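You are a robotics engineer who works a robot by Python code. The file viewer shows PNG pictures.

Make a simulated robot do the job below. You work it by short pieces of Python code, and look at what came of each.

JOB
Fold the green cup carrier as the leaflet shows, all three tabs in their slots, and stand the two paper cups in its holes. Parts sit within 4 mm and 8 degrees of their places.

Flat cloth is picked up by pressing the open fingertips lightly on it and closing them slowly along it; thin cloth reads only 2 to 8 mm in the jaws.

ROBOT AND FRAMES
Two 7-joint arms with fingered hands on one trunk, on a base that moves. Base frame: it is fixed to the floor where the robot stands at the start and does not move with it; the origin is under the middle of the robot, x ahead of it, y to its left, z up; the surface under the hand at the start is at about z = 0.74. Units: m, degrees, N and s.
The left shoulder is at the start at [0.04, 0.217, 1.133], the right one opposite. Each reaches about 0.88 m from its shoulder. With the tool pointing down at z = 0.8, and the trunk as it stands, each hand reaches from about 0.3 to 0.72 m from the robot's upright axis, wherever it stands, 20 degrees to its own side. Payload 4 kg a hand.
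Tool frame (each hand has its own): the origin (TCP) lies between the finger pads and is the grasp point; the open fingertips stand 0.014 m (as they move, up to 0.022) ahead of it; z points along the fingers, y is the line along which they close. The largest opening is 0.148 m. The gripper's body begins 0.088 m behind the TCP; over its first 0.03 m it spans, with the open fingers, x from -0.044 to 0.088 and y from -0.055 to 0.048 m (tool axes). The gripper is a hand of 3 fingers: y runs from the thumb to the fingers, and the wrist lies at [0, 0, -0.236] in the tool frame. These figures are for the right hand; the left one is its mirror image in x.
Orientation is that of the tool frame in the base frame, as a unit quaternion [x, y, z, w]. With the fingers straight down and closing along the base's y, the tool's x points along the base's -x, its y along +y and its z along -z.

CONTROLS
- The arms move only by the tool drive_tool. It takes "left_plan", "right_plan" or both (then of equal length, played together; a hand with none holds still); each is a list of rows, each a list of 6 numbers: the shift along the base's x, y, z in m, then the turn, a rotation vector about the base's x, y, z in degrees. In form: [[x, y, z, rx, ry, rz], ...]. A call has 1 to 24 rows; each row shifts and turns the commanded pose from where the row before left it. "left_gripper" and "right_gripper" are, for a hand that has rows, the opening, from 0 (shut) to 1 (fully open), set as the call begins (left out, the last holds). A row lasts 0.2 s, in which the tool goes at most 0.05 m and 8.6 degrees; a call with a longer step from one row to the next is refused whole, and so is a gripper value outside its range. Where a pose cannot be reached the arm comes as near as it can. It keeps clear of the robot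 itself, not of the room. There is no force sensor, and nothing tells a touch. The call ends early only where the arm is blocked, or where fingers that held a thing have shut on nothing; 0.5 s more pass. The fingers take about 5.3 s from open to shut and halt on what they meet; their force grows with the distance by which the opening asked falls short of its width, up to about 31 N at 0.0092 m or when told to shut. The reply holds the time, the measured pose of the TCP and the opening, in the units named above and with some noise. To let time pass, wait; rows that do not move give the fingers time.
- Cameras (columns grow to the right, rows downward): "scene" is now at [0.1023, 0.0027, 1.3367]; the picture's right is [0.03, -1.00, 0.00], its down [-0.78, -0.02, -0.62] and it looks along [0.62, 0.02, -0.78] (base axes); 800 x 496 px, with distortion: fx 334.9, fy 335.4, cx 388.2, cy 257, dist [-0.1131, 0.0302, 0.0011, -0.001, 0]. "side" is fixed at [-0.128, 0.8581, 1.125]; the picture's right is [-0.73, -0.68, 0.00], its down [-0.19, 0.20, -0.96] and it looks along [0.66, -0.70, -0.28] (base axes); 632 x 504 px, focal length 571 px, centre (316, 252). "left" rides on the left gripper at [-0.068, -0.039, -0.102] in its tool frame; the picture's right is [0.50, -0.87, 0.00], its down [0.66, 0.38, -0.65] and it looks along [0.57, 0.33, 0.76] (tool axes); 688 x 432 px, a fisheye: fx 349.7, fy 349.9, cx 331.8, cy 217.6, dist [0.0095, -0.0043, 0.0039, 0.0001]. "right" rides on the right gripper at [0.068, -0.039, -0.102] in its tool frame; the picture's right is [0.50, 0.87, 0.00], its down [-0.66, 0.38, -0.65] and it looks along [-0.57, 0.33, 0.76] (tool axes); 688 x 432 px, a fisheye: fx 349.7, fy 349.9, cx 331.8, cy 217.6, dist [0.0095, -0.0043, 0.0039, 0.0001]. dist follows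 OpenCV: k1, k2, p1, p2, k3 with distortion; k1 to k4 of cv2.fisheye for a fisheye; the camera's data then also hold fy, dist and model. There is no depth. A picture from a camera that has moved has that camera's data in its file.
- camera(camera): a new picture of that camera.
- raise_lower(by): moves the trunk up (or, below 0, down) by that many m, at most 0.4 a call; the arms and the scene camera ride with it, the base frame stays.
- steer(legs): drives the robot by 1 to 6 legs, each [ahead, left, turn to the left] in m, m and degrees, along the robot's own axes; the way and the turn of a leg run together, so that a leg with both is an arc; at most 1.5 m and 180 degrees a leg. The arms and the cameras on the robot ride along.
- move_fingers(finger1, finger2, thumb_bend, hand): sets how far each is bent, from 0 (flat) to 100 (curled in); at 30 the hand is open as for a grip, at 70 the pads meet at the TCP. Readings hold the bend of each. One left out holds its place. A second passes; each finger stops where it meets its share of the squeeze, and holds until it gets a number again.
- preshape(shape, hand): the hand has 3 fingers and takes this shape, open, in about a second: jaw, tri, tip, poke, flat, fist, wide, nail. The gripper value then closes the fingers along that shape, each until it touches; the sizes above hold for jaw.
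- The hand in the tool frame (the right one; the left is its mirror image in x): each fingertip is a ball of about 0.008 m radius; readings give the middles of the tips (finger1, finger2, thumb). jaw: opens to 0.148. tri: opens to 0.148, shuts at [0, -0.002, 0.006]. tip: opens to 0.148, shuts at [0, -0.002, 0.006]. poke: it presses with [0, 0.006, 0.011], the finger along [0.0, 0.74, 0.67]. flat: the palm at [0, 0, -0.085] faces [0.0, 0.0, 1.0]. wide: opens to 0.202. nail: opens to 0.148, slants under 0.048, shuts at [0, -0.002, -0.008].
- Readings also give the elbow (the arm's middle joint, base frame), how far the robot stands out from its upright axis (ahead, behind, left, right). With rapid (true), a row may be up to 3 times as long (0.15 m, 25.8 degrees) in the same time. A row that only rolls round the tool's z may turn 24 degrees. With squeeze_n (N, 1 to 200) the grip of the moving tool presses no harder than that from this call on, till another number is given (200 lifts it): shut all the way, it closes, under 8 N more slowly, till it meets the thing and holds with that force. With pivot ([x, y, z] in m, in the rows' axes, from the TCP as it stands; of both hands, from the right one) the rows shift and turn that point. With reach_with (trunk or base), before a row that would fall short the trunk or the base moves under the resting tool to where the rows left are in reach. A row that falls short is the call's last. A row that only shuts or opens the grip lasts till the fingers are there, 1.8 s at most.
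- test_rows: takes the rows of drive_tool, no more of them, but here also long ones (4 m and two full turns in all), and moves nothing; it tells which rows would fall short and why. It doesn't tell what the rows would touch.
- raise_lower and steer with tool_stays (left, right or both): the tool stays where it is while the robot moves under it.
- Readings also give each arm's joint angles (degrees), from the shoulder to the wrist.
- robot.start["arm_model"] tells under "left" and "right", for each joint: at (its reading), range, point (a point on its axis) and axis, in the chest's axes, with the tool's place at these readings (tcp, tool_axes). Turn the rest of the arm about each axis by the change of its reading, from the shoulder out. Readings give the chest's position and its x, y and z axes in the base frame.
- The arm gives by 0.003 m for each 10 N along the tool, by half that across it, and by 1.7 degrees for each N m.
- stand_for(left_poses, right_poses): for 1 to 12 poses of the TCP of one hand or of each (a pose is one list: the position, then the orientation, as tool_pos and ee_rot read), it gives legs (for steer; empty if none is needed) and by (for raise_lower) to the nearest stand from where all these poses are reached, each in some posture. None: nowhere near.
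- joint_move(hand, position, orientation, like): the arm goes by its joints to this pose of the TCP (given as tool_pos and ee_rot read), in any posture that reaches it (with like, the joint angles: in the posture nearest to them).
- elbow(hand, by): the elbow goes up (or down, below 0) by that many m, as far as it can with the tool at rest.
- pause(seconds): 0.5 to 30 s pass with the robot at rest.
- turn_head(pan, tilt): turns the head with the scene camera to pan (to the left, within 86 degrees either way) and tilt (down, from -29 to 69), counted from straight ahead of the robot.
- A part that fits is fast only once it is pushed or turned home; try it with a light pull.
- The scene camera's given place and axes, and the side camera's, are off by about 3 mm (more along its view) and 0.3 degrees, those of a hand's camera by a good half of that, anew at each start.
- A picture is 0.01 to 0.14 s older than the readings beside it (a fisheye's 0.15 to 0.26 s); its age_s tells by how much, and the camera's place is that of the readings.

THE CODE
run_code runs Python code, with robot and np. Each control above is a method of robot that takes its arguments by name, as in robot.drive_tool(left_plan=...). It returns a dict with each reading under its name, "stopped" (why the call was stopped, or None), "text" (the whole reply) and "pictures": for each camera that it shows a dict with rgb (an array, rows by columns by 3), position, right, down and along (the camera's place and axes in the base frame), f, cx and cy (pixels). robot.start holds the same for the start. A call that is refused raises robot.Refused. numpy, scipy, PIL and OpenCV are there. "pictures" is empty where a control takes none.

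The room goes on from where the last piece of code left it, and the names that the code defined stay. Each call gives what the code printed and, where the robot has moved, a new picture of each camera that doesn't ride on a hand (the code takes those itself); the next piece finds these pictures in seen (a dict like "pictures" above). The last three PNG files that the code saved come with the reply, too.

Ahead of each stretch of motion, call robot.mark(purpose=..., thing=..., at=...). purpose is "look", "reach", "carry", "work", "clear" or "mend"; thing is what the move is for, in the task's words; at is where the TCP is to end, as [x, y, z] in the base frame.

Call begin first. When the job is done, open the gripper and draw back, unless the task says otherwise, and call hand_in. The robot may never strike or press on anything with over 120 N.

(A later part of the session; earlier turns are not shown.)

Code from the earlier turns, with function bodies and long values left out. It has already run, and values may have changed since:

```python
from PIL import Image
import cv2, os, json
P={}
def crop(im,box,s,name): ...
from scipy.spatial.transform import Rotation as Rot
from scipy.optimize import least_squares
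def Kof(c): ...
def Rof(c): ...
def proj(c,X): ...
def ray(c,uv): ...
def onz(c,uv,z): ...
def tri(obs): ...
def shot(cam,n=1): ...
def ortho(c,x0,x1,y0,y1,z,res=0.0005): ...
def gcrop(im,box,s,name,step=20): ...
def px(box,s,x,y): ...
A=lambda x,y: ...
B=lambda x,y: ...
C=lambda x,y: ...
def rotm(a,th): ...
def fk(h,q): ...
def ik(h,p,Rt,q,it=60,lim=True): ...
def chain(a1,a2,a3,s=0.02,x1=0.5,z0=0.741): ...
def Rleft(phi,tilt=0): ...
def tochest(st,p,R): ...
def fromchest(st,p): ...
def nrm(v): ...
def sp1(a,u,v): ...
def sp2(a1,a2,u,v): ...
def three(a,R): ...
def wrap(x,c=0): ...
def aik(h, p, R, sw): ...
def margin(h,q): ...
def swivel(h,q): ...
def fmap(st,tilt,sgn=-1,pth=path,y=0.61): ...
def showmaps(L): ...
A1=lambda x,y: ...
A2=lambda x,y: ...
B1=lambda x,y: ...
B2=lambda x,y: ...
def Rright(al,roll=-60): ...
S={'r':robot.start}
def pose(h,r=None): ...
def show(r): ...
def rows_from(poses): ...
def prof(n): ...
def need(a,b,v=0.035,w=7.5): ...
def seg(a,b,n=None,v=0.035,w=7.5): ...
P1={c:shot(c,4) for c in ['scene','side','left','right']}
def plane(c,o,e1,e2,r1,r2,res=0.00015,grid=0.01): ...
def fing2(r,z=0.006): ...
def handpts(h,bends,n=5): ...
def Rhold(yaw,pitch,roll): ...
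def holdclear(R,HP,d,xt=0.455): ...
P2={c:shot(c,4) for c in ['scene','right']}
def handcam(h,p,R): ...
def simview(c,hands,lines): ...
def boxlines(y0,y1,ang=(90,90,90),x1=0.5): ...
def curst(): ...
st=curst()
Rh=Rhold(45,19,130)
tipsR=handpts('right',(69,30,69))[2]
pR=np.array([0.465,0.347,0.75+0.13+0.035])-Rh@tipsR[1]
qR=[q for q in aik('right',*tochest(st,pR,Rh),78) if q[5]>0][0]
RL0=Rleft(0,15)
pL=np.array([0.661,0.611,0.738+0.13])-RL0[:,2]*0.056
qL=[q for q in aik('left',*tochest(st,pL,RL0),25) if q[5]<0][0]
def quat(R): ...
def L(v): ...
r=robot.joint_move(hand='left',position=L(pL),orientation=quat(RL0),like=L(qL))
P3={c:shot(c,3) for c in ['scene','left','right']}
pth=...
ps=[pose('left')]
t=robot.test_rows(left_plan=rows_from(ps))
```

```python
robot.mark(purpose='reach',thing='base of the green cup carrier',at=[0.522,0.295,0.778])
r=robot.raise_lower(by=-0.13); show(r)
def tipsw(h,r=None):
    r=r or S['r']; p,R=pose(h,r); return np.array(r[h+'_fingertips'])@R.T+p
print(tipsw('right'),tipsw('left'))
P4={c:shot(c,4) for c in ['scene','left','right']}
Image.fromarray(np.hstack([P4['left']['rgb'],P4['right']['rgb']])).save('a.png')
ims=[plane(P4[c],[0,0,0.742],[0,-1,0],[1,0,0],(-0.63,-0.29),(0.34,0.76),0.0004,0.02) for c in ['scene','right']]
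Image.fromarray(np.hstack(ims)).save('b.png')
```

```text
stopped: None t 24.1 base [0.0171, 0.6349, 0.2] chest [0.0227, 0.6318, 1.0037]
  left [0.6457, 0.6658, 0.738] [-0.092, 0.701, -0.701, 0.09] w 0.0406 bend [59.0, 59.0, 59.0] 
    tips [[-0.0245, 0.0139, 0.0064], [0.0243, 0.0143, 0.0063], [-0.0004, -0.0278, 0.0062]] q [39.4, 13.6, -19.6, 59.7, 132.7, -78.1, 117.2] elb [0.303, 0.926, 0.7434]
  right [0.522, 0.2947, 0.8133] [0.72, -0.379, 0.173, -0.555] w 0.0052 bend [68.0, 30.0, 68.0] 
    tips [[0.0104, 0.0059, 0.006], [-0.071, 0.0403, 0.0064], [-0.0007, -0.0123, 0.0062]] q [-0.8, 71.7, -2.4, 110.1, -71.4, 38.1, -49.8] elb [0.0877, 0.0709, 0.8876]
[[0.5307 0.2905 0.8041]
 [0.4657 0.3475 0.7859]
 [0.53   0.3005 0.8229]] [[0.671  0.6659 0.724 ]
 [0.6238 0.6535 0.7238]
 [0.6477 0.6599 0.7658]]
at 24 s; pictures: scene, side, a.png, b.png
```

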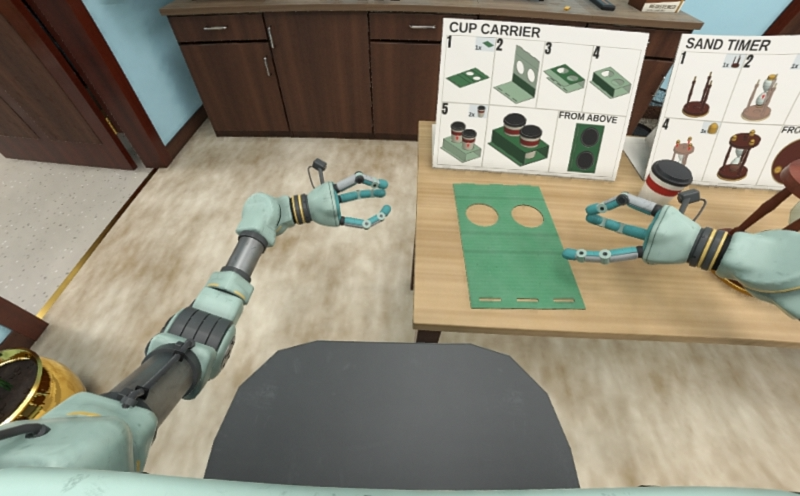

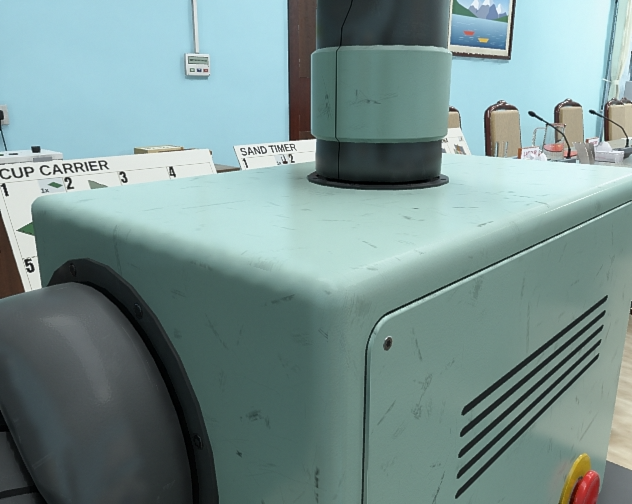

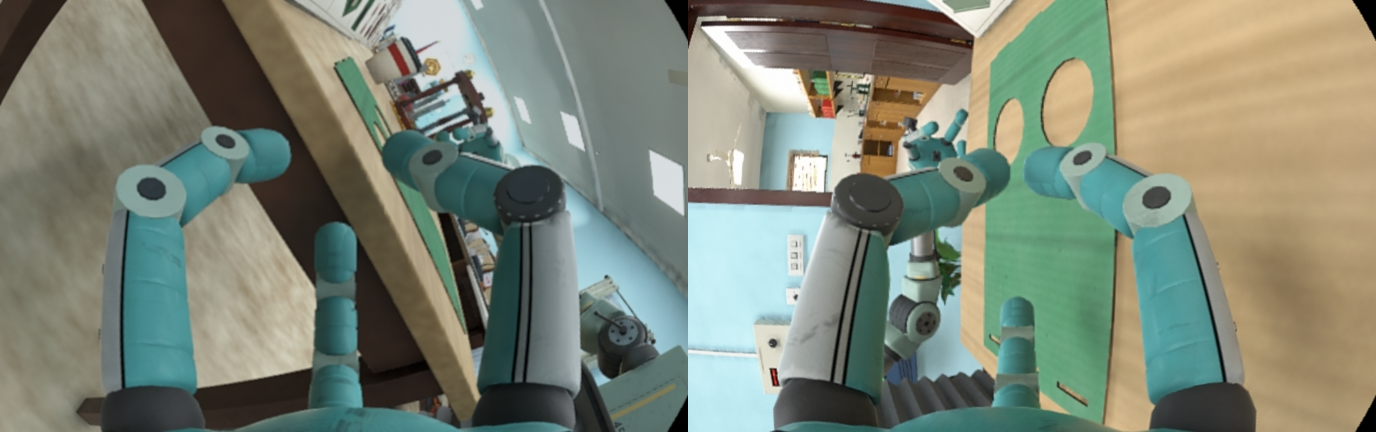

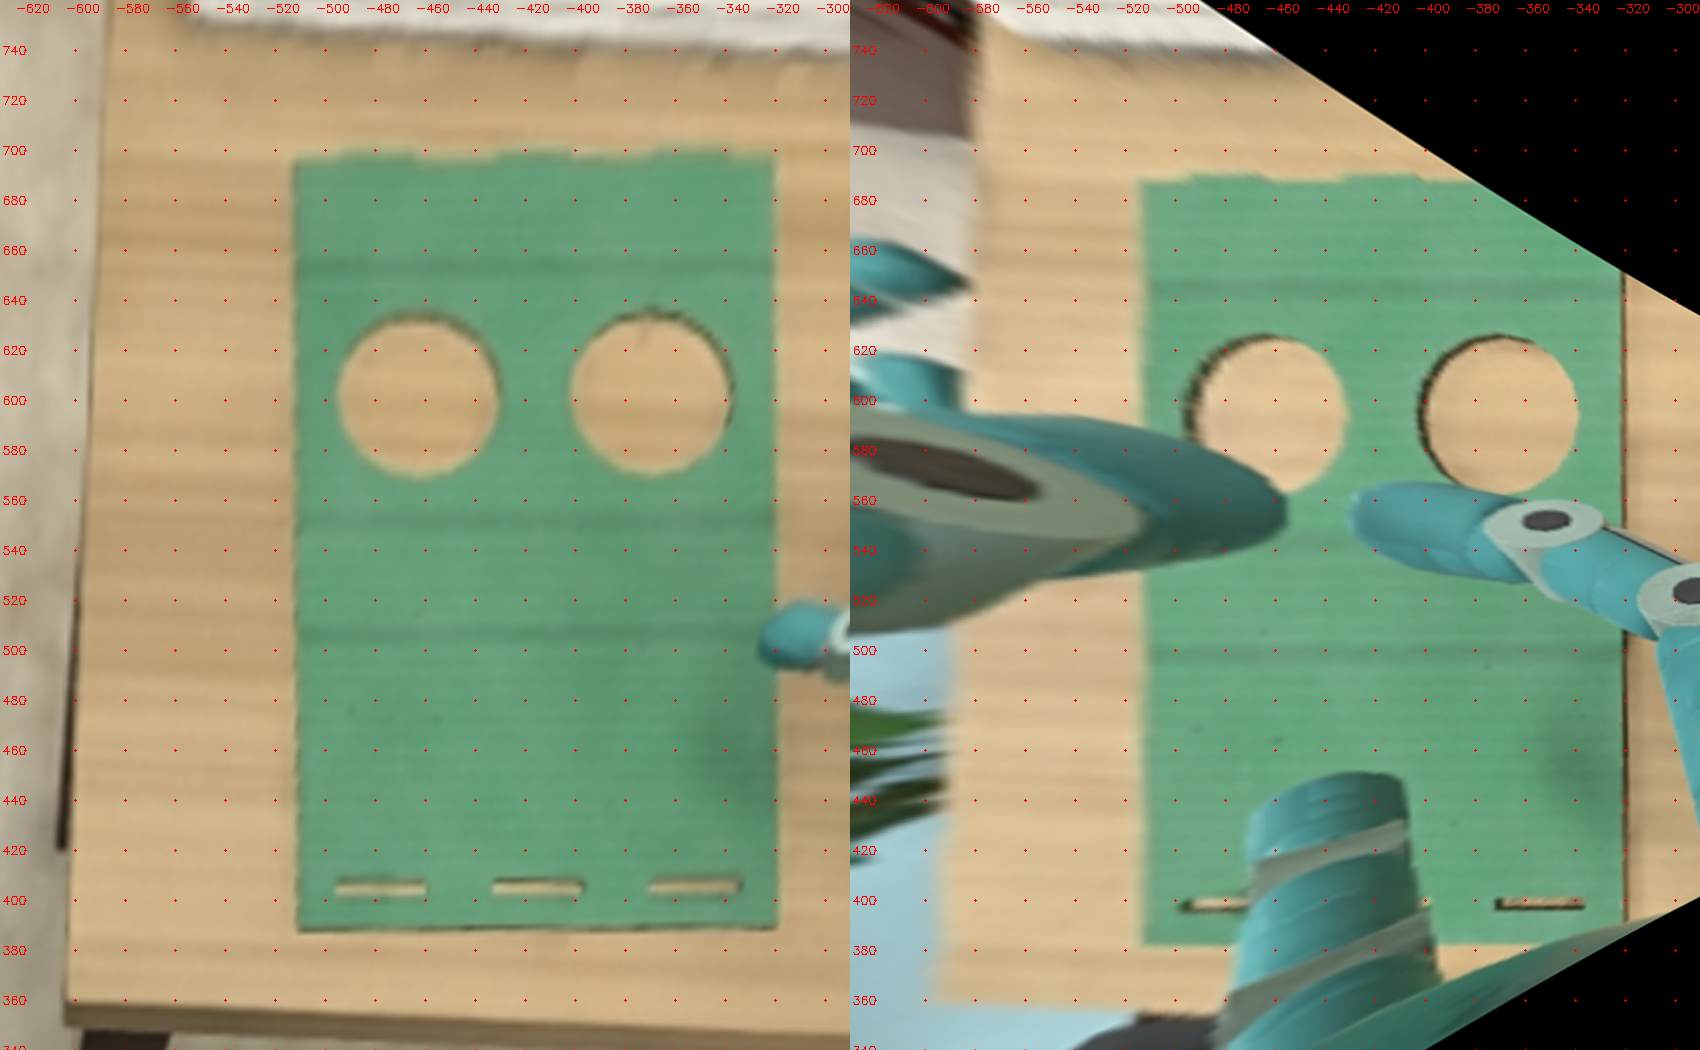

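```python
def lin(d,n,rv=(0,0,0)):
    return [L(np.r_[np.array(d,float)*s,np.array(rv,float)*s]) for s in np.diff(prof(n))]
p0R=pose('right')
r=robot.drive_tool(right_plan=[[0,0,-0.010,0,0,0],[0,0,-0.014,0,0,0],[0,0,-0.008,0,0,0],[0,0,-0.005,0,0,0],[0,0,-0.003,0,0,0]]); show(r)
print(tipsw('right'),pose('right')[0]-p0R[0],np.degrees(Rot.from_matrix(pose('right')[1]@p0R[1].T).as_rotvec()))
c=shot('right'); Image.fromarray(c['rgb']).save('a.png')
```

```text
stopped: None t 25.9 base [0.0171, 0.6349, 0.2] chest [0.0223, 0.6321, 1.0037]
  left [0.6455, 0.6659, 0.7376] [0.092, -0.701, 0.702, -0.09] w 0.0406 bend [59.0, 59.0, 59.0] 
    tips [[-0.0245, 0.0139, 0.0064], [0.0243, 0.0143, 0.0063], [-0.0004, -0.0278, 0.0062]] q [39.4, 13.5, -19.6, 59.6, 132.8, -78.2, 117.2] elb [0.303, 0.926, 0.7434]
  right [0.5205, 0.2944, 0.7765] [0.719, -0.379, 0.171, -0.557] w 0.0052 bend [68.0, 30.0, 68.0] 
    tips [[0.0104, 0.0059, 0.006], [-0.0722, 0.0389, 0.0058], [-0.0007, -0.0123, 0.0062]] q [-1.4, 67.2, -4.1, 107.0, -71.5, 39.1, -55.8] elb [0.0887, 0.0794, 0.8575]
[[0.5292 0.2902 0.7673]
 [0.4633 0.3478 0.7512]
 [0.5285 0.3002 0.7861]] [-0.0015 -0.0003 -0.0368] [0.3155 0.0583 0.1234]
at 26 s; pictures: scene, side, a.png
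```

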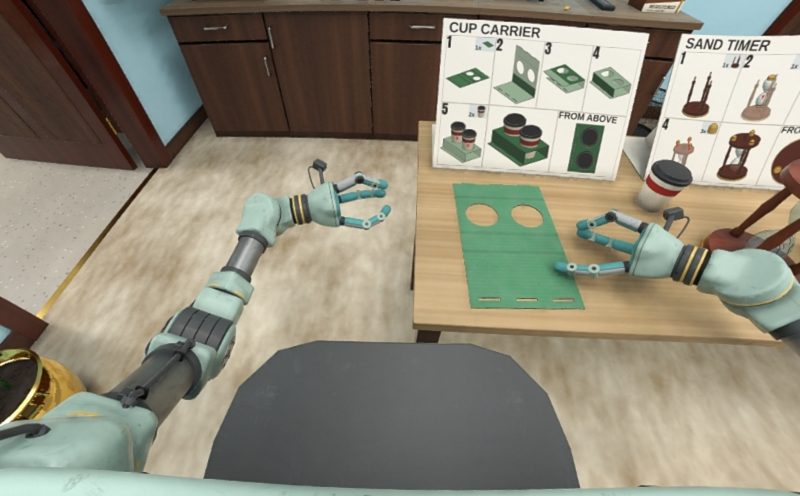

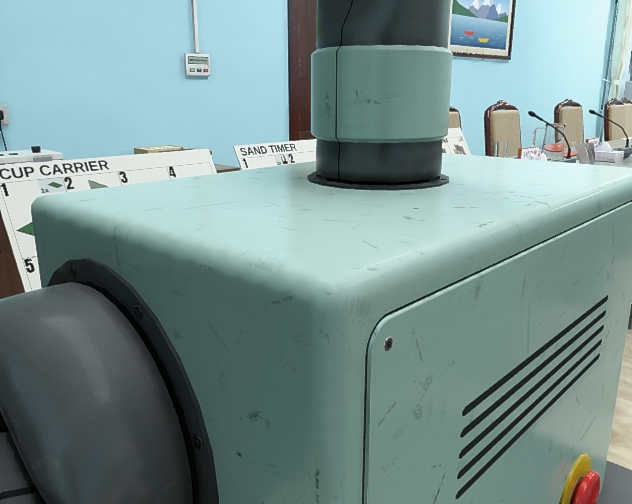

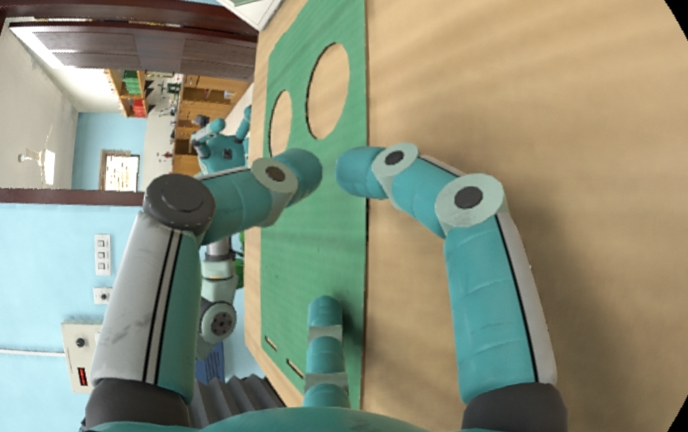

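```python
robot.mark(purpose='work',thing='green cup carrier: slide it to overhang the table edge',at=[0.521,0.406,0.776])
r=robot.drive_tool(right_plan=lin([0,0.08,0],9)); show(r)
print(tipsw('right'))
def top(n=3,z=0.742,name='b.png'):
    global PP
    PP={c:shot(c,n) for c in ['scene','right','left']}
    ims=[plane(PP[c],[0,0,z],[0,-1,0],[1,0,0],(-0.69,-0.35),(0.34,0.74),0.0004,0.02) for c in ['scene','right']]
    Image.fromarray(np.hstack(ims)).save(name)
top()
```

```text
stopped: None t 28.3 base [0.0172, 0.6349, 0.2] chest [0.0225, 0.6323, 1.0037]
  left [0.6458, 0.666, 0.7375] [0.092, -0.701, 0.702, -0.09] w 0.0406 bend [59.0, 59.0, 59.0] 
    tips [[-0.0245, 0.0139, 0.0064], [0.0243, 0.0143, 0.0063], [-0.0004, -0.0278, 0.0062]] q [39.4, 13.5, -19.6, 59.5, 132.8, -78.2, 117.1] elb [0.3071, 0.9243, 0.744]
  right [0.5232, 0.3726, 0.7779] [0.719, -0.381, 0.168, -0.557] w 0.0052 bend [68.0, 29.0, 68.0] 
    tips [[0.0104, 0.0059, 0.006], [-0.0723, 0.0414, 0.0041], [-0.0007, -0.0123, 0.0062]] q [10.3, 66.9, -21.0, 117.3, -93.3, 27.7, -26.0] elb [0.1163, 0.0827, 0.8574]
[[0.5319 0.3685 0.7686]
 [0.4638 0.4248 0.7513]
 [0.5313 0.3784 0.7874]]
at 29 s; pictures: scene, side, b.png
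```

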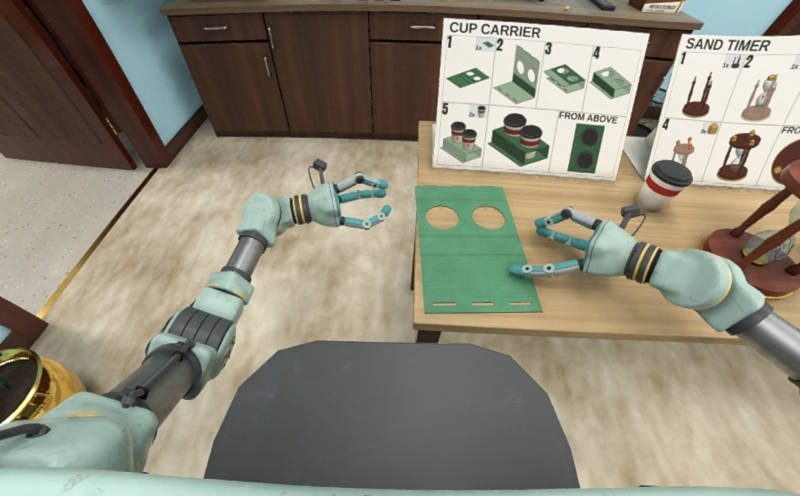

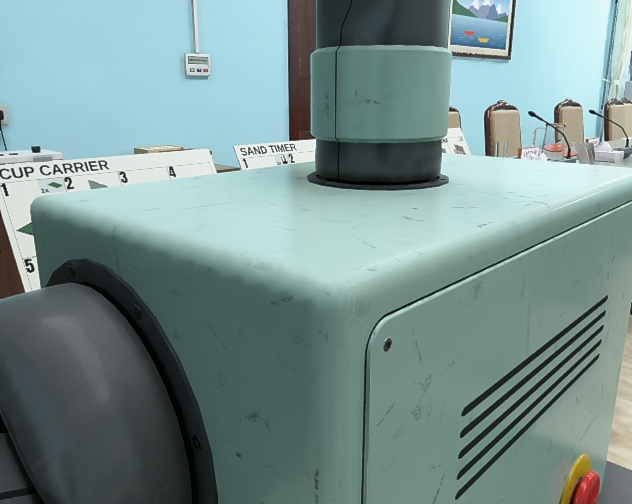

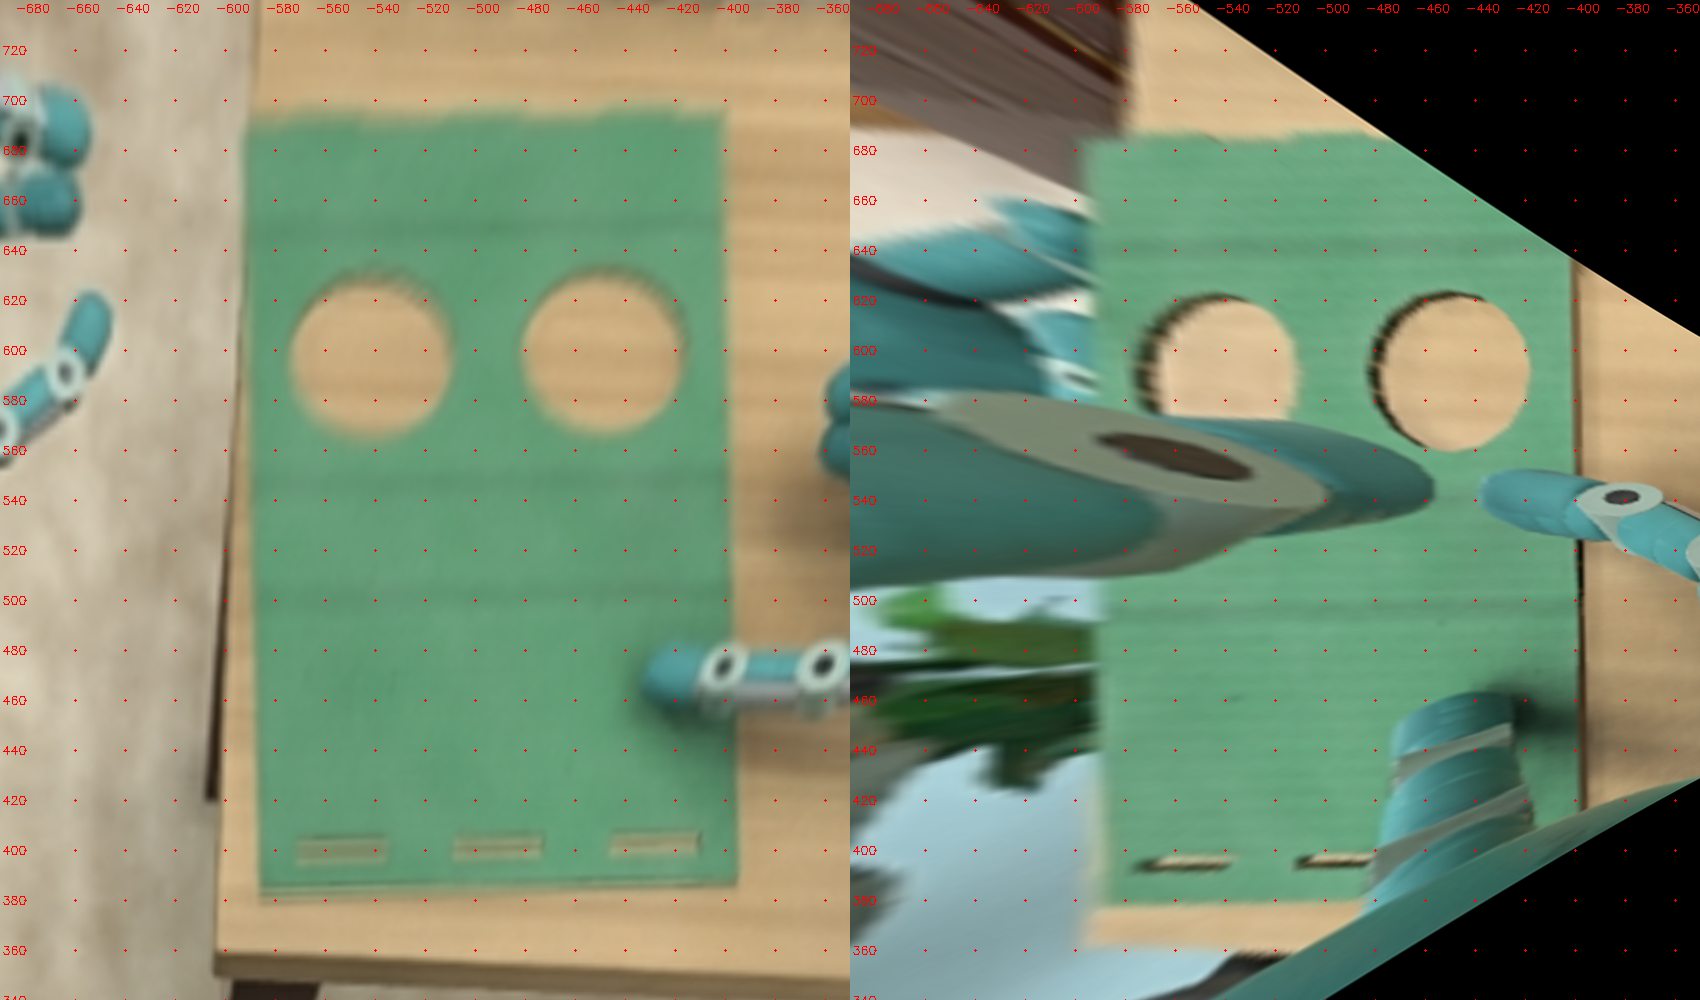

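```python
r=robot.drive_tool(right_plan=lin([0,0.033,0],6)+[[0]*6]); show(r)
print(tipsw('right'))
fr=[robot.camera(camera='scene') for i in range(6)]
g=lambda c:cv2.cvtColor(c['rgb'],cv2.COLOR_RGB2GRAY).astype(np.float32)[20:320,380:620]
for f in fr:
    c=f['pictures']['scene']; print(f.get('clock'),c['position'],c['along'],cv2.phaseCorrelate(g(fr[-1]['pictures']['scene']),g(c))[0], f.get('left_tool_pos'))
print(fr[-1].keys())
top()
Image.fromarray(np.hstack([PP['left']['rgb'],PP['right']['rgb']])).save('a.png')
```

```text
stopped: None t 30.4 base [0.0171, 0.6349, 0.2] chest [0.0214, 0.6314, 1.0017]
  left [0.6455, 0.6656, 0.7376] [-0.092, 0.701, -0.701, 0.09] w 0.0406 bend [59.0, 59.0, 59.0] 
    tips [[-0.0245, 0.0139, 0.0064], [0.0243, 0.0143, 0.0063], [-0.0004, -0.0278, 0.0062]] q [39.4, 13.5, -19.6, 59.5, 132.8, -78.2, 117.1] elb [0.3071, 0.9243, 0.744]
  right [0.5216, 0.4065, 0.7791] [0.72, -0.381, 0.165, -0.557] w 0.0052 bend [68.0, 23.0, 68.0] 
    tips [[0.0104, 0.0059, 0.006], [-0.0783, 0.0456, 0.0017], [-0.0007, -0.0123, 0.0062]] q [13.9, 63.4, -24.1, 121.0, -109.1, 30.3, -12.2] elb [0.1328, 0.0982, 0.8416]
[[0.5302 0.4024 0.7697]
 [0.4548 0.4608 0.7509]
 [0.5297 0.4123 0.7886]]
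None [0.1177 0.6339 1.2074] [ 0.6217  0.0202 -0.783 ] (-0.00899059779587219, -0.002526950244970294) None
None [0.1177 0.6339 1.2074] [ 0.6217  0.0202 -0.783 ] (-0.007349414024602652, -0.0014420311856895296) None
None [0.1177 0.6339 1.2074] [ 0.6217  0.0202 -0.783 ] (-0.011229000835456304, -0.0021608322924464574) None
None [0.1177 0.6339 1.2074] [ 0.6217  0.0202 -0.783 ] (-0.010382572873723461, -0.0024743455215912036) None
None [0.1177 0.6339 1.2074] [ 0.6217  0.0202 -0.783 ] (-0.0039140978954606, -0.0021269793143972038) None
None [0.1177 0.6339 1.2074] [ 0.6217  0.0202 -0.783 ] (0.0, 0.0) None
dict_keys(['stopped', 'text', 'taken', 'pictures'])
at 30 s; pictures: scene, side, b.png, a.png
```

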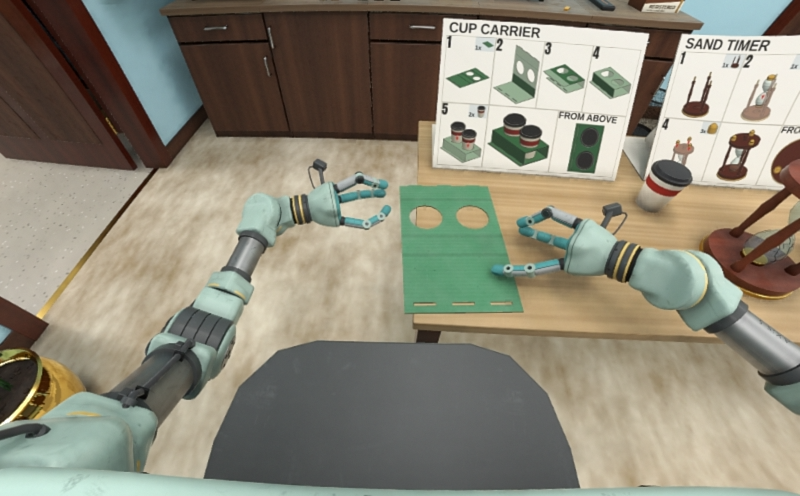

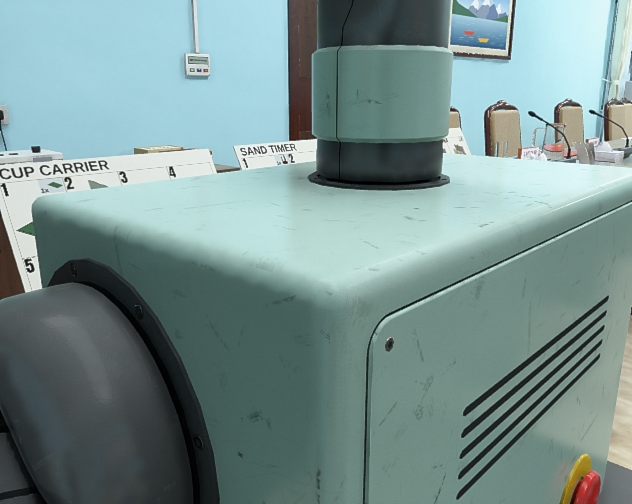

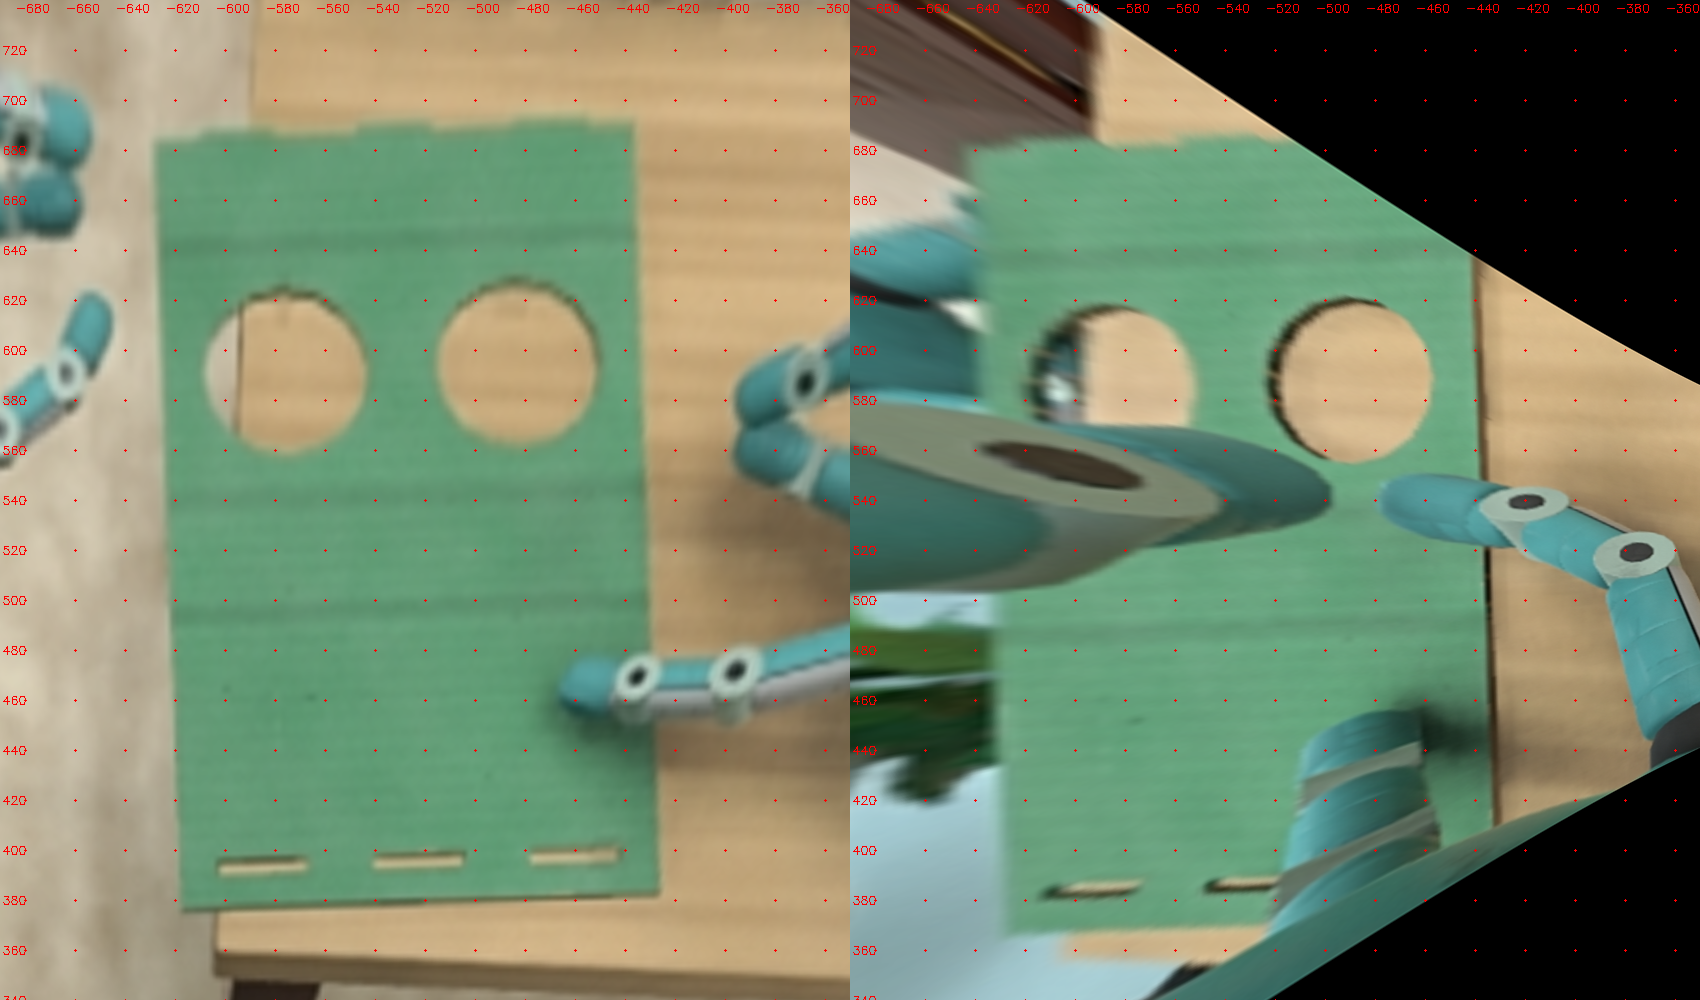

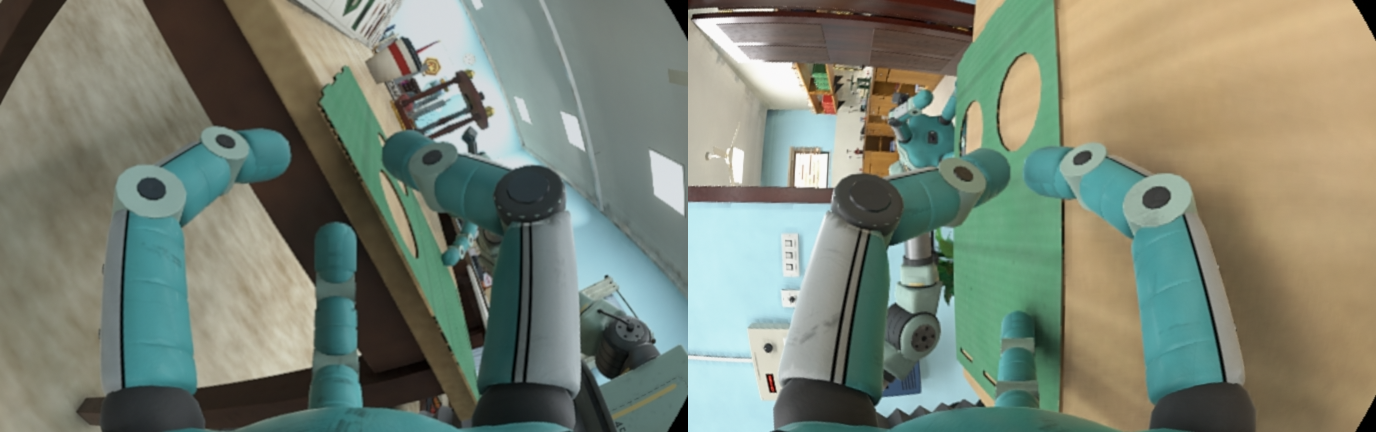

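```python
def cmdtips(h):
    t=robot.test_rows(**{h+'_plan':[[0]*6]}); return np.array(t[h+' fingertips at the last pose, as now bent (base frame)'])
for h in ['right','left']: print(h,cmdtips(h),tipsw(h))
print(np.degrees(Rot.from_matrix(pose('right')[1]@p0R[1].T).as_rotvec()))
print(fr[-1]['text'],fr[-1]['taken'])
print(S['r']['text'])
c=shot('right',2); print(c['position'],PP['right']['position'],handcam('right',*pose('right'))['position'])
a=[np.array(Image.fromarray(x['rgb']).crop((280,280,390,432)).resize((550,760),Image.BICUBIC)) for x in [P4['right'],PP['right'],c]]
Image.fromarray(np.hstack(a)).save('a.png')
gcrop(PP['left']['rgb'],(290,50,430,200),8,'b.png')
```

```text
right [[0.531 0.403 0.765]
 [0.456 0.462 0.745]
 [0.53  0.413 0.784]] [[0.5302 0.4024 0.7697]
 [0.4548 0.4608 0.7509]
 [0.5297 0.4123 0.7886]]
left [[0.671 0.666 0.725]
 [0.625 0.653 0.725]
 [0.648 0.659 0.767]] [[0.6708 0.6657 0.7236]
 [0.6236 0.6533 0.7234]
 [0.6475 0.6597 0.7654]]
[0.5518 0.7    0.3832]
taken 
clock: 30.4
left_tool_pos: [0.6455, 0.6656, 0.7376]
left_ee_rot: [-0.092, 0.701, -0.701, 0.09]
left_gripper_width: 0.0406
left_shape: jaw
left_bend: [59.0, 59.0, 59.0]
left_fingertips: [[-0.0245, 0.0139, 0.0064], [0.0243, 0.0143, 0.0063], [-0.0004, -0.0278, 0.0062]]
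left_joint angles: [39.4, 13.5, -19.6, 59.5, 132.8, -78.2, 117.1]
left_elbow: [0.3071, 0.9243, 0.744]
right_tool_pos: [0.5216, 0.4065, 0.7791]
right_ee_rot: [0.72, -0.381, 0.165, -0.557]
right_gripper_width: 0.0052
right_shape: fingers
right_bend: [68.0, 23.0, 68.0]
right_fingertips: [[0.0104, 0.0059, 0.006], [-0.0783, 0.0456, 0.0017], [-0.0007, -0.0123, 0.0062]]
right_joint angles: [13.9, 63.4, -24.1, 121.0, -109.1, 30.3, -12.2]
right_elbow: [0.1328, 0.0982, 0.8416]
right joints allow a turn about the tool's z of: [250.0, -230.0]
trunk travel left (down, up): [-0.173, 0.332]
robot x, y, heading: [0.0171, 0.6349, 0.2]
stands out: [0.688, 0.276, 0.358, 0.619]
chest position: [0.0214, 0.6314, 1.0017]
chest axes: [[1.0, 0.0051, -0.003], [-0.005, 1.0, 0.0013], [0.003, -0.0013, 1.0]]
head pan, tilt: [1.5, 51.4]
[0.5107 0.2929 0.8353] [0.5107 0.2929 0.8353] [0.5129 0.2913 0.8358]
at 30 s; pictures: scene, side, a.png, b.png
```

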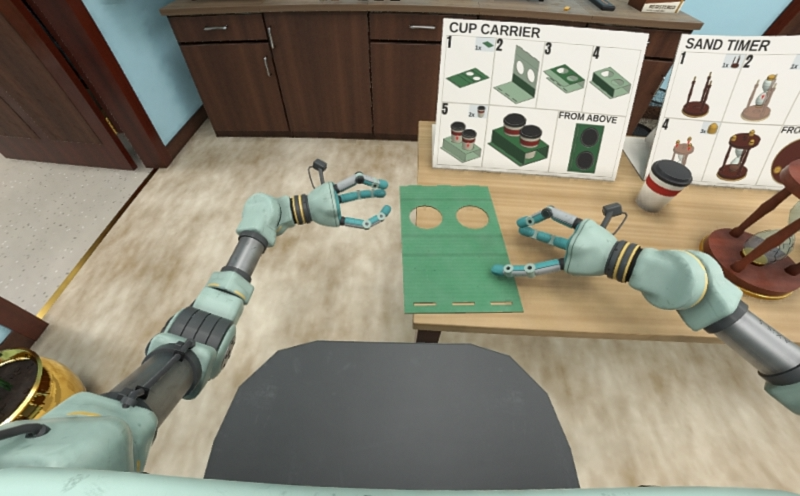

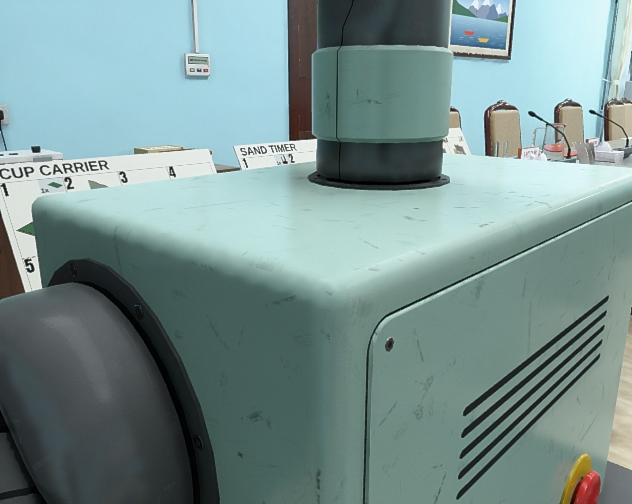

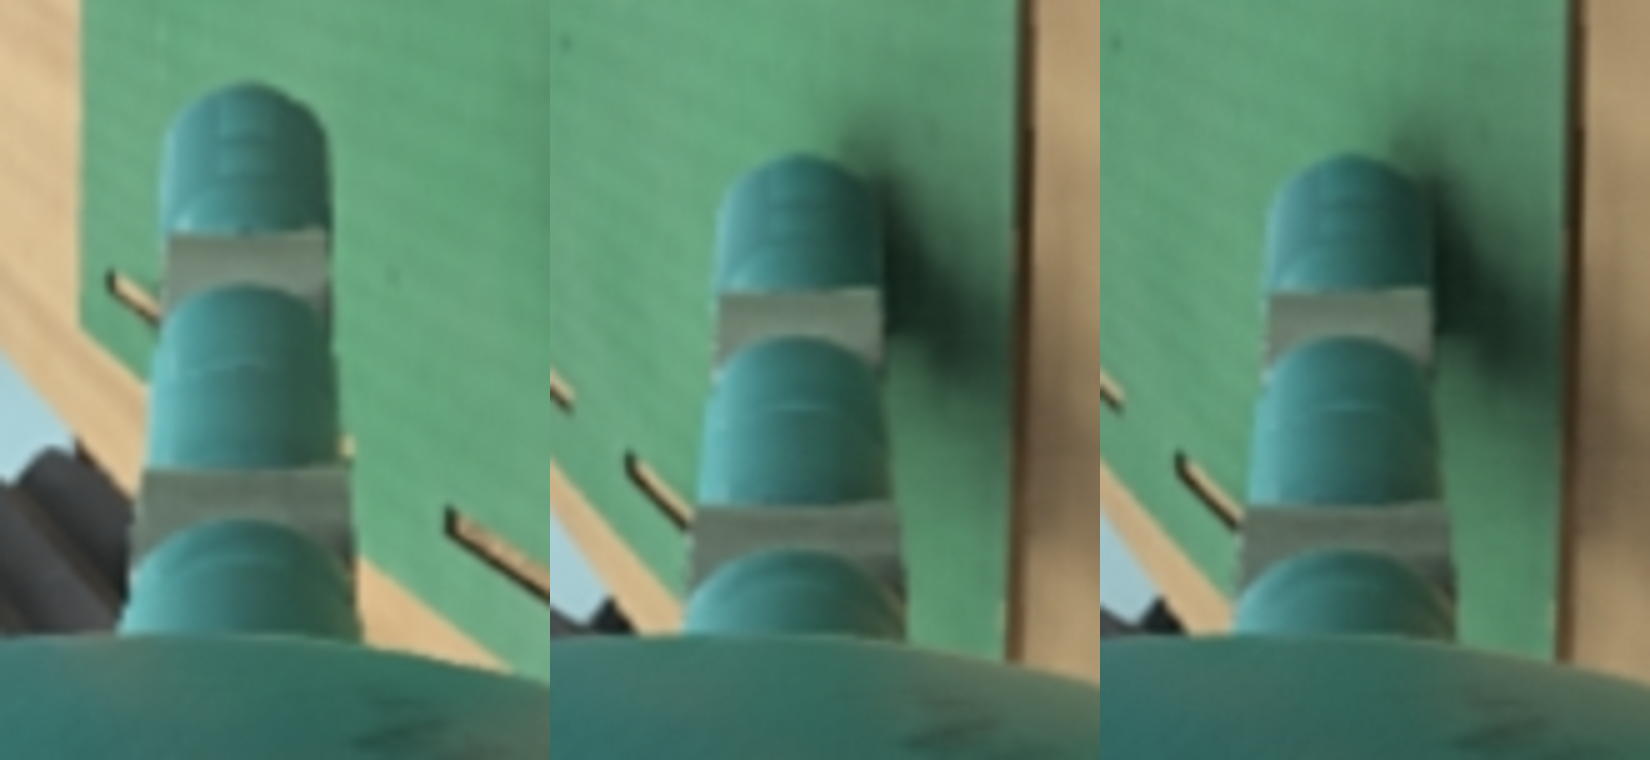

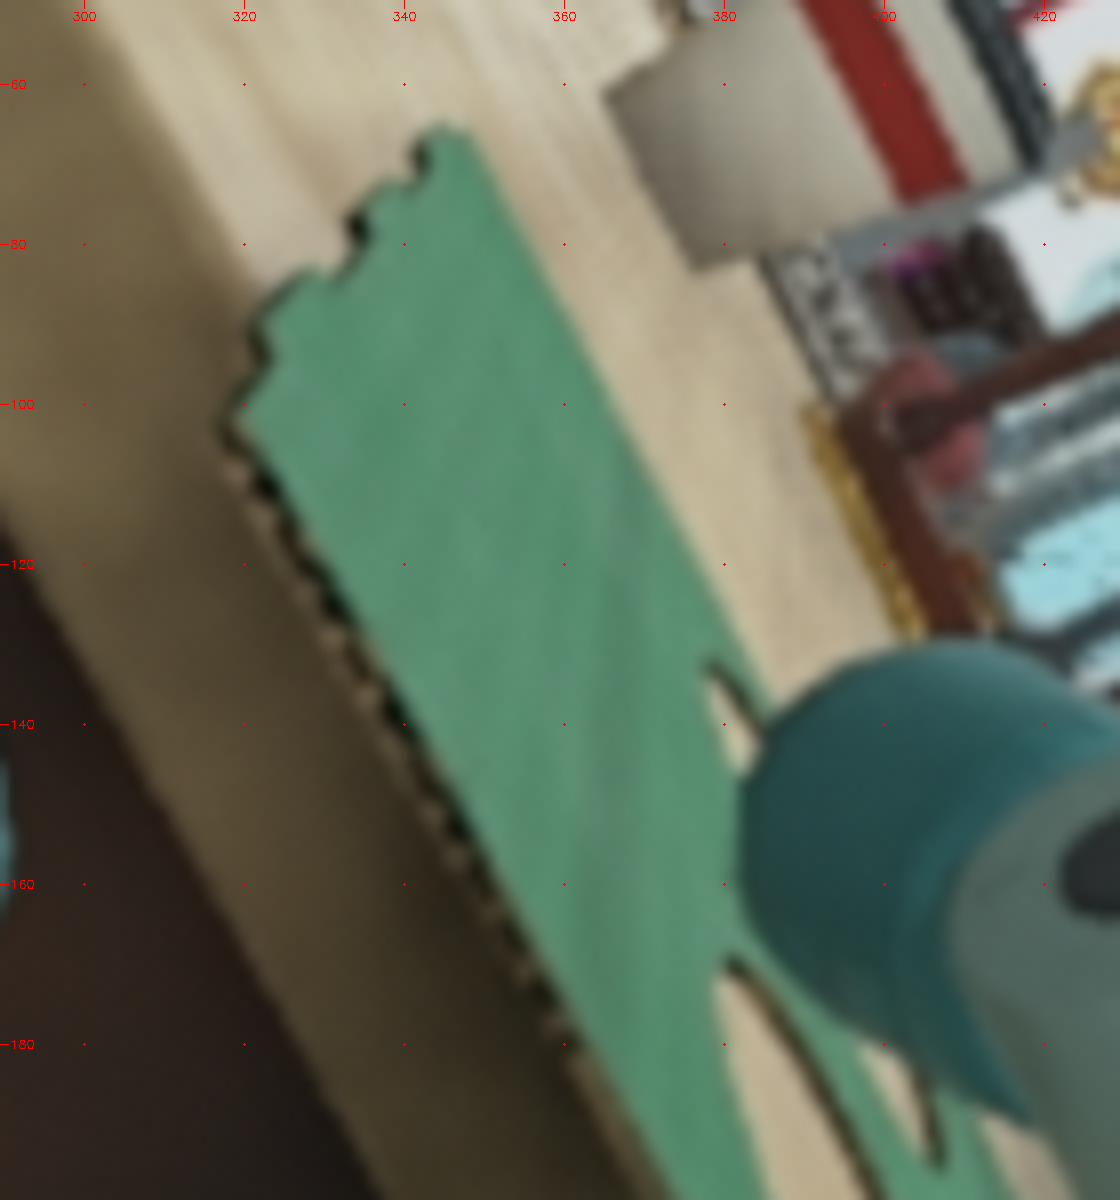

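```python
from scipy.ndimage import map_coordinates, gaussian_filter
def adj(c,v):
    c=dict(c); Rm=Rof(c); 
    u,_,vt=np.linalg.svd(Rm); Rm=u@vt
    R2=Rot.from_rotvec(np.radians(v[3:6])).as_matrix().T@Rm
    c['position']=c['position']+np.asarray(v[:3])*1e-3@Rm; c['right'],c['down'],c['along']=R2; return c
def green(im):
    f=im.astype(np.float32); return (f[...,1]-f[...,0])/(f.sum(-1)+30)*3
def teal(im):
    f=im.astype(np.float32); return ((f[...,2]-f[...,0])>0.72*(f[...,1]-f[...,0]))&((f[...,1]-f[...,0])>8)
# flat outline in sheet coords (u from crease1, v from centre), with outward normals
def outline(d):
    near,far,tab,W,hu,hv,hr=d; pts=[]
    for s in (1,-1):
        for u in np.linspace(near+0.006,far-0.006,30): pts.append((u,s*W,0,s))
        for a in np.radians(np.arange(0,360,15)): pts.append((hu+hr*np.cos(a),s*hv+hr*np.sin(a),-np.cos(a),-np.sin(a)))
    for v in np.linspace(-W+0.006,W-0.006,20): pts.append((near,v,-1,0))
    for v in [-.087,-.036,-.031,-.026,.026,.031,.036,.087]: pts.append((far,v,1,0))
    for v in [-.067,-.062,-.057,-.005,0,.005,.057,.062,.067]: pts.append((far+tab,v,1,0))
    return np.array(pts)
def place(o,ps,z):
    c,s=np.cos(np.radians(ps[2])),np.sin(np.radians(ps[2])); M=np.array([[c,-s],[s,c]])
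    return np.c_[o[:,:2]@M.T+ps[:2],np.full(len(o),z)],np.c_[o[:,2:]@M.T,np.zeros(len(o))]
def findedges(c,X,N,T,rng_=5):
    G=green(c['rgb']); TL=cv2.dilate(cv2.erode(teal(c['rgb']).astype(np.uint8),np.ones((3,3))),np.ones((9,9)))
    uv=proj(c,X); t=proj(c,X+T*1e-3)-uv; n=np.c_[-t[:,1],t[:,0]]; n/=np.linalg.norm(n,axis=1)[:,None]
    n*=np.sign(((proj(c,X+N*1e-3)-uv)*n).sum(1))[:,None]
    s=np.arange(-rng_-3,rng_+3.01,0.25); out=[]
    for i in range(len(X)):
        q=uv[i]+s[:,None]*n[i]
        if q.min()<1 or q[:,0].max()>G.shape[1]-2 or q[:,1].max()>G.shape[0]-2: continue
        pr=map_coordinates(G,[q[:,1],q[:,0]],order=1); d=pr[:-12]-pr[12:]; k=d[6:-6].argmax()+12
        hi,lo=pr[k-12:k-7].mean(),pr[k+8:k+13].mean()
        if hi<0.3 or lo>0.02 or TL[int(q[k,1]),int(q[k,0])]: continue
        w=pr[k-10:k+11]; e=s[k-10]+0.25*(np.clip((w-lo)/(hi-lo),0,1).sum()-0.5)
        out.append((i,uv[i]+e*n[i],n[i]))
    if not out: return np.zeros(0,int),np.zeros((0,2)),np.zeros((0,2))
    return np.array([o[0] for o in out]),np.array([o[1] for o in out]),np.array([o[2] for o in out])
PD=dict(PP)
imgs=[('scene',P['scene'],0),('side',P['side'],0),('left',P['left'],0),('left',P1['left'],0),('scene',P2['scene'],0),('right',P2['right'],0),('left',P3['left'],0),('right',P3['right'],0),('scene',P4['scene'],0),('right',P4['right'],0),('left',P4['left'],0),('scene',PD['scene'],1),('right',PD['right'],1),('left',PD['left'],1)]
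cn=['scene','side','left','right']
d0=np.array([-115,187.5,2.5,95,95,46,32.])
def unpack(x):
    return dict(d=(d0+x[:7])*1e-3,ps=[np.array([0.4995+x[7]*1e-3,0.4167+x[8]*1e-3,0.3+x[9]]),np.array([0.489+x[10]*1e-3,0.526+x[11]*1e-3,1.9+x[12]])],z=0.7425+x[13]*1e-3,cam=x[14:38].reshape(4,6),im=x[38:].reshape(-1,6))
sig=np.r_[0.05,1,0.5,0.5,1,1,1,10,10,3,10,10,3,1,np.tile([3,3,5,.3,.3,.3],2),np.tile([1.7,1.7,3,.2,.2,.2],2),np.tile([.8,.8,.8,.1,.1,.1],len(imgs))]
x=np.zeros(len(sig))
for it in range(4):
    U=unpack(x); o=outline(U['d']); ob=[]
    for k,(nm,c,pi) in enumerate(imgs):
        X,N=place(o,U['ps'][pi],U['z']); ob.append(findedges(adj(c,U['cam'][cn.index(nm)]+U['im'][k]),X,N,np.cross(N,[0,0,1]),[7,4,2,2][it]))
    def res(x,parts=False):
        U=unpack(x); o=outline(U['d']); rs=[]
        for k,(nm,c,pi) in enumerate(imgs):
            X,N=place(o,U['ps'][pi],U['z']); i,uv,n=ob[k]
            rs.append(((proj(adj(c,U['cam'][cn.index(nm)]+U['im'][k]),X[i])-uv)*n).sum(1))
        return rs if parts else np.r_[np.concatenate(rs)/0.7,x/sig]
    x=least_squares(res,x,loss='soft_l1',f_scale=1.5,max_nfev=15).x
U=unpack(x); print({k:v for k,v in U.items()}); print([(len(r_),round(r_.std(),2)) for r_ in res(x,True)])
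CAL={n_:U['cam'][i] for i,n_ in enumerate(cn)}
```

```text
{'d': array([-0.115 ,  0.1885,  0.0022,  0.0946,  0.0953,  0.0459,  0.0321]), 'ps': [array([0.4987, 0.4162, 0.1813]), array([0.4897, 0.5265, 1.8743])], 'z': np.float64(0.7415779479854212), 'cam': array([[ 0.7593,  3.5112,  2.1823, -0.1333,  0.0345,  0.136 ],
       [-0.3215, -0.1065,  2.2941,  0.0229,  0.1013, -0.0829],
       [ 0.0468,  0.3228,  1.2808, -0.1311, -0.0676, -0.0348],
       [ 1.6935, -0.3136,  1.1983,  0.0164,  0.1593,  0.0853]]), 'im': array([[ 0.3646,  0.2539, -0.2789, -0.0007, -0.0191, -0.0348],
       [-0.0228, -0.0076,  0.0562,  0.0025,  0.011 , -0.0091],
       [-0.0554, -0.3009, -0.5802, -0.0068, -0.0035,  0.0521],
       [-0.4306, -0.04  , -0.212 , -0.0114, -0.0085, -0.043 ],
       [-0.0631, -0.0159, -0.0153, -0.0008,  0.021 ,  0.0043],
       [ 0.8527, -0.4294,  0.6309,  0.0361,  0.0381,  0.0035],
       [ 0.2354, -0.298 ,  0.6761, -0.1146, -0.3107, -0.0899],
       [ 0.3075,  0.7876, -0.0802, -0.0755,  0.0192,  0.0012],
       [ 0.0808,  0.0683,  0.165 ,  0.003 ,  0.0221,  0.029 ],
       [-1.4946,  0.0341, -0.0679,  0.0256, -0.0823, -0.0618],
       [ 0.5236,  0.0013, -0.0726,  0.0172,  0.0851,  0.0171],
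       [-0.3245, -0.1043,  0.1791, -0.0158, -0.02  ,  0.0156],
       [ 0.2611, -0.374 , -0.3413,  0.0112,  0.0547,  0.0834],
       [-0.2448,  0.8446,  0.3122,  0.0683,  0.0611,  0.0456]])}
[(144, np.float64(0.1)), (144, np.float64(0.15)), (117, np.float64(0.17)), (122, np.float64(0.15)), (145, np.float64(0.11)), (126, np.float64(0.16)), (103, np.float64(0.25)), (107, np.float64(0.19)), (140, np.float64(0.13)), (103, np.float64(0.26)), (68, np.float64(0.41)), (142, np.float64(0.13)), (74, np.float64(0.46)), (90, np.float64(0.63))]
at 30 s; pictures: none, as the robot has not moved
```

```python
SH=dict(p=np.array([0.4897,0.5265,0.7413]),yaw=1.87)
GR=dict(s=0.0165,v=0.0823,tilt=15,yoff=-0.0028)
def foldpose(a1,a2,a3,dphi=0):
    u,w,ph=chain(a1,a2,a3,s=GR['s'],x1=0,z0=0); Rz=rotm([0,0,1],np.radians(SH['yaw']))
    R=Rz@Rleft(ph+dphi,GR['tilt']); c=SH['p']+Rz@np.array([u,GR['v'],w])
    return c-R@np.array([0,GR['yoff'],0.006]),R
CMD={'left':(np.array([0.646,0.6655,0.7382]),RL0),'right':(p0R[0]+[0,0.113,-0.04],Rh)}
def go(left=None,right=None,**kw):
    a={}
    for h,ps in (('left',left),('right',right)):
        if ps is not None: a[h+'_plan']=rows_from([CMD[h]]+list(ps))
    r=robot.drive_tool(**a,**kw); show(r)
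    for h,ps in (('left',left),('right',right)):
        if ps is not None: CMD[h]=ps[-1] if not r['stopped'] else pose(h)
    return r
g0=foldpose(0,0,0); g0=(g0[0]+[0,0,0.0005],g0[1]); print(g0[0])
robot.mark(purpose='reach',thing='tab wall of the green cup carrier',at=L(g0[0]))
r=go(left=seg(CMD['left'],g0,7)[1:],left_gripper=0.2)
print(tipsw('left'))
def cal(nm,n=3):
    robot.camera(camera=nm); return adj(shot(nm,n),CAL[nm])
def tosheet(X): return (np.asarray(X)-SH['p'])@rotm([0,0,1],np.radians(SH['yaw']))
print(tosheet(tipsw('left')))
PP={c:cal(c) for c in ['scene','left']}
gcrop(PP['left']['rgb'],(200,60,480,300),4,'a.png')
gcrop(PP['scene']['rgb'],(320,150,540,330),6,'b.png')
```

```text
[0.6467 0.6198 0.739 ]
stopped: None t 32.1 base [0.0171, 0.6349, 0.2] chest [0.0213, 0.6312, 1.0017]
  left [0.647, 0.6195, 0.7405] [-0.104, 0.701, -0.698, 0.102] w 0.0296 bend [63.0, 63.0, 62.0] 
    tips [[-0.0193, 0.0104, 0.0059], [0.0186, 0.0117, 0.0063], [-0.0009, -0.023, 0.006]] q [38.2, 9.8, -21.3, 63.1, 125.8, -70.0, 117.4] elb [0.3035, 0.9022, 0.7356]
  right [0.5214, 0.4067, 0.7791] [0.72, -0.381, 0.165, -0.557] w 0.0052 bend [68.0, 23.0, 68.0] 
    tips [[0.0104, 0.0059, 0.006], [-0.0783, 0.0456, 0.0017], [-0.0007, -0.0123, 0.0062]] q [13.9, 63.3, -24.1, 121.1, -109.2, 30.3, -12.1] elb [0.1307, 0.0968, 0.8388]
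[[0.6671 0.6195 0.73  ]
 [0.631  0.6082 0.7288]
 [0.6497 0.6139 0.7635]]
[[ 0.1804  0.0871 -0.0113]
 [ 0.1439  0.077  -0.0125]
 [ 0.1627  0.0822  0.0222]]
at 32 s; pictures: scene, side, a.png, b.png
```

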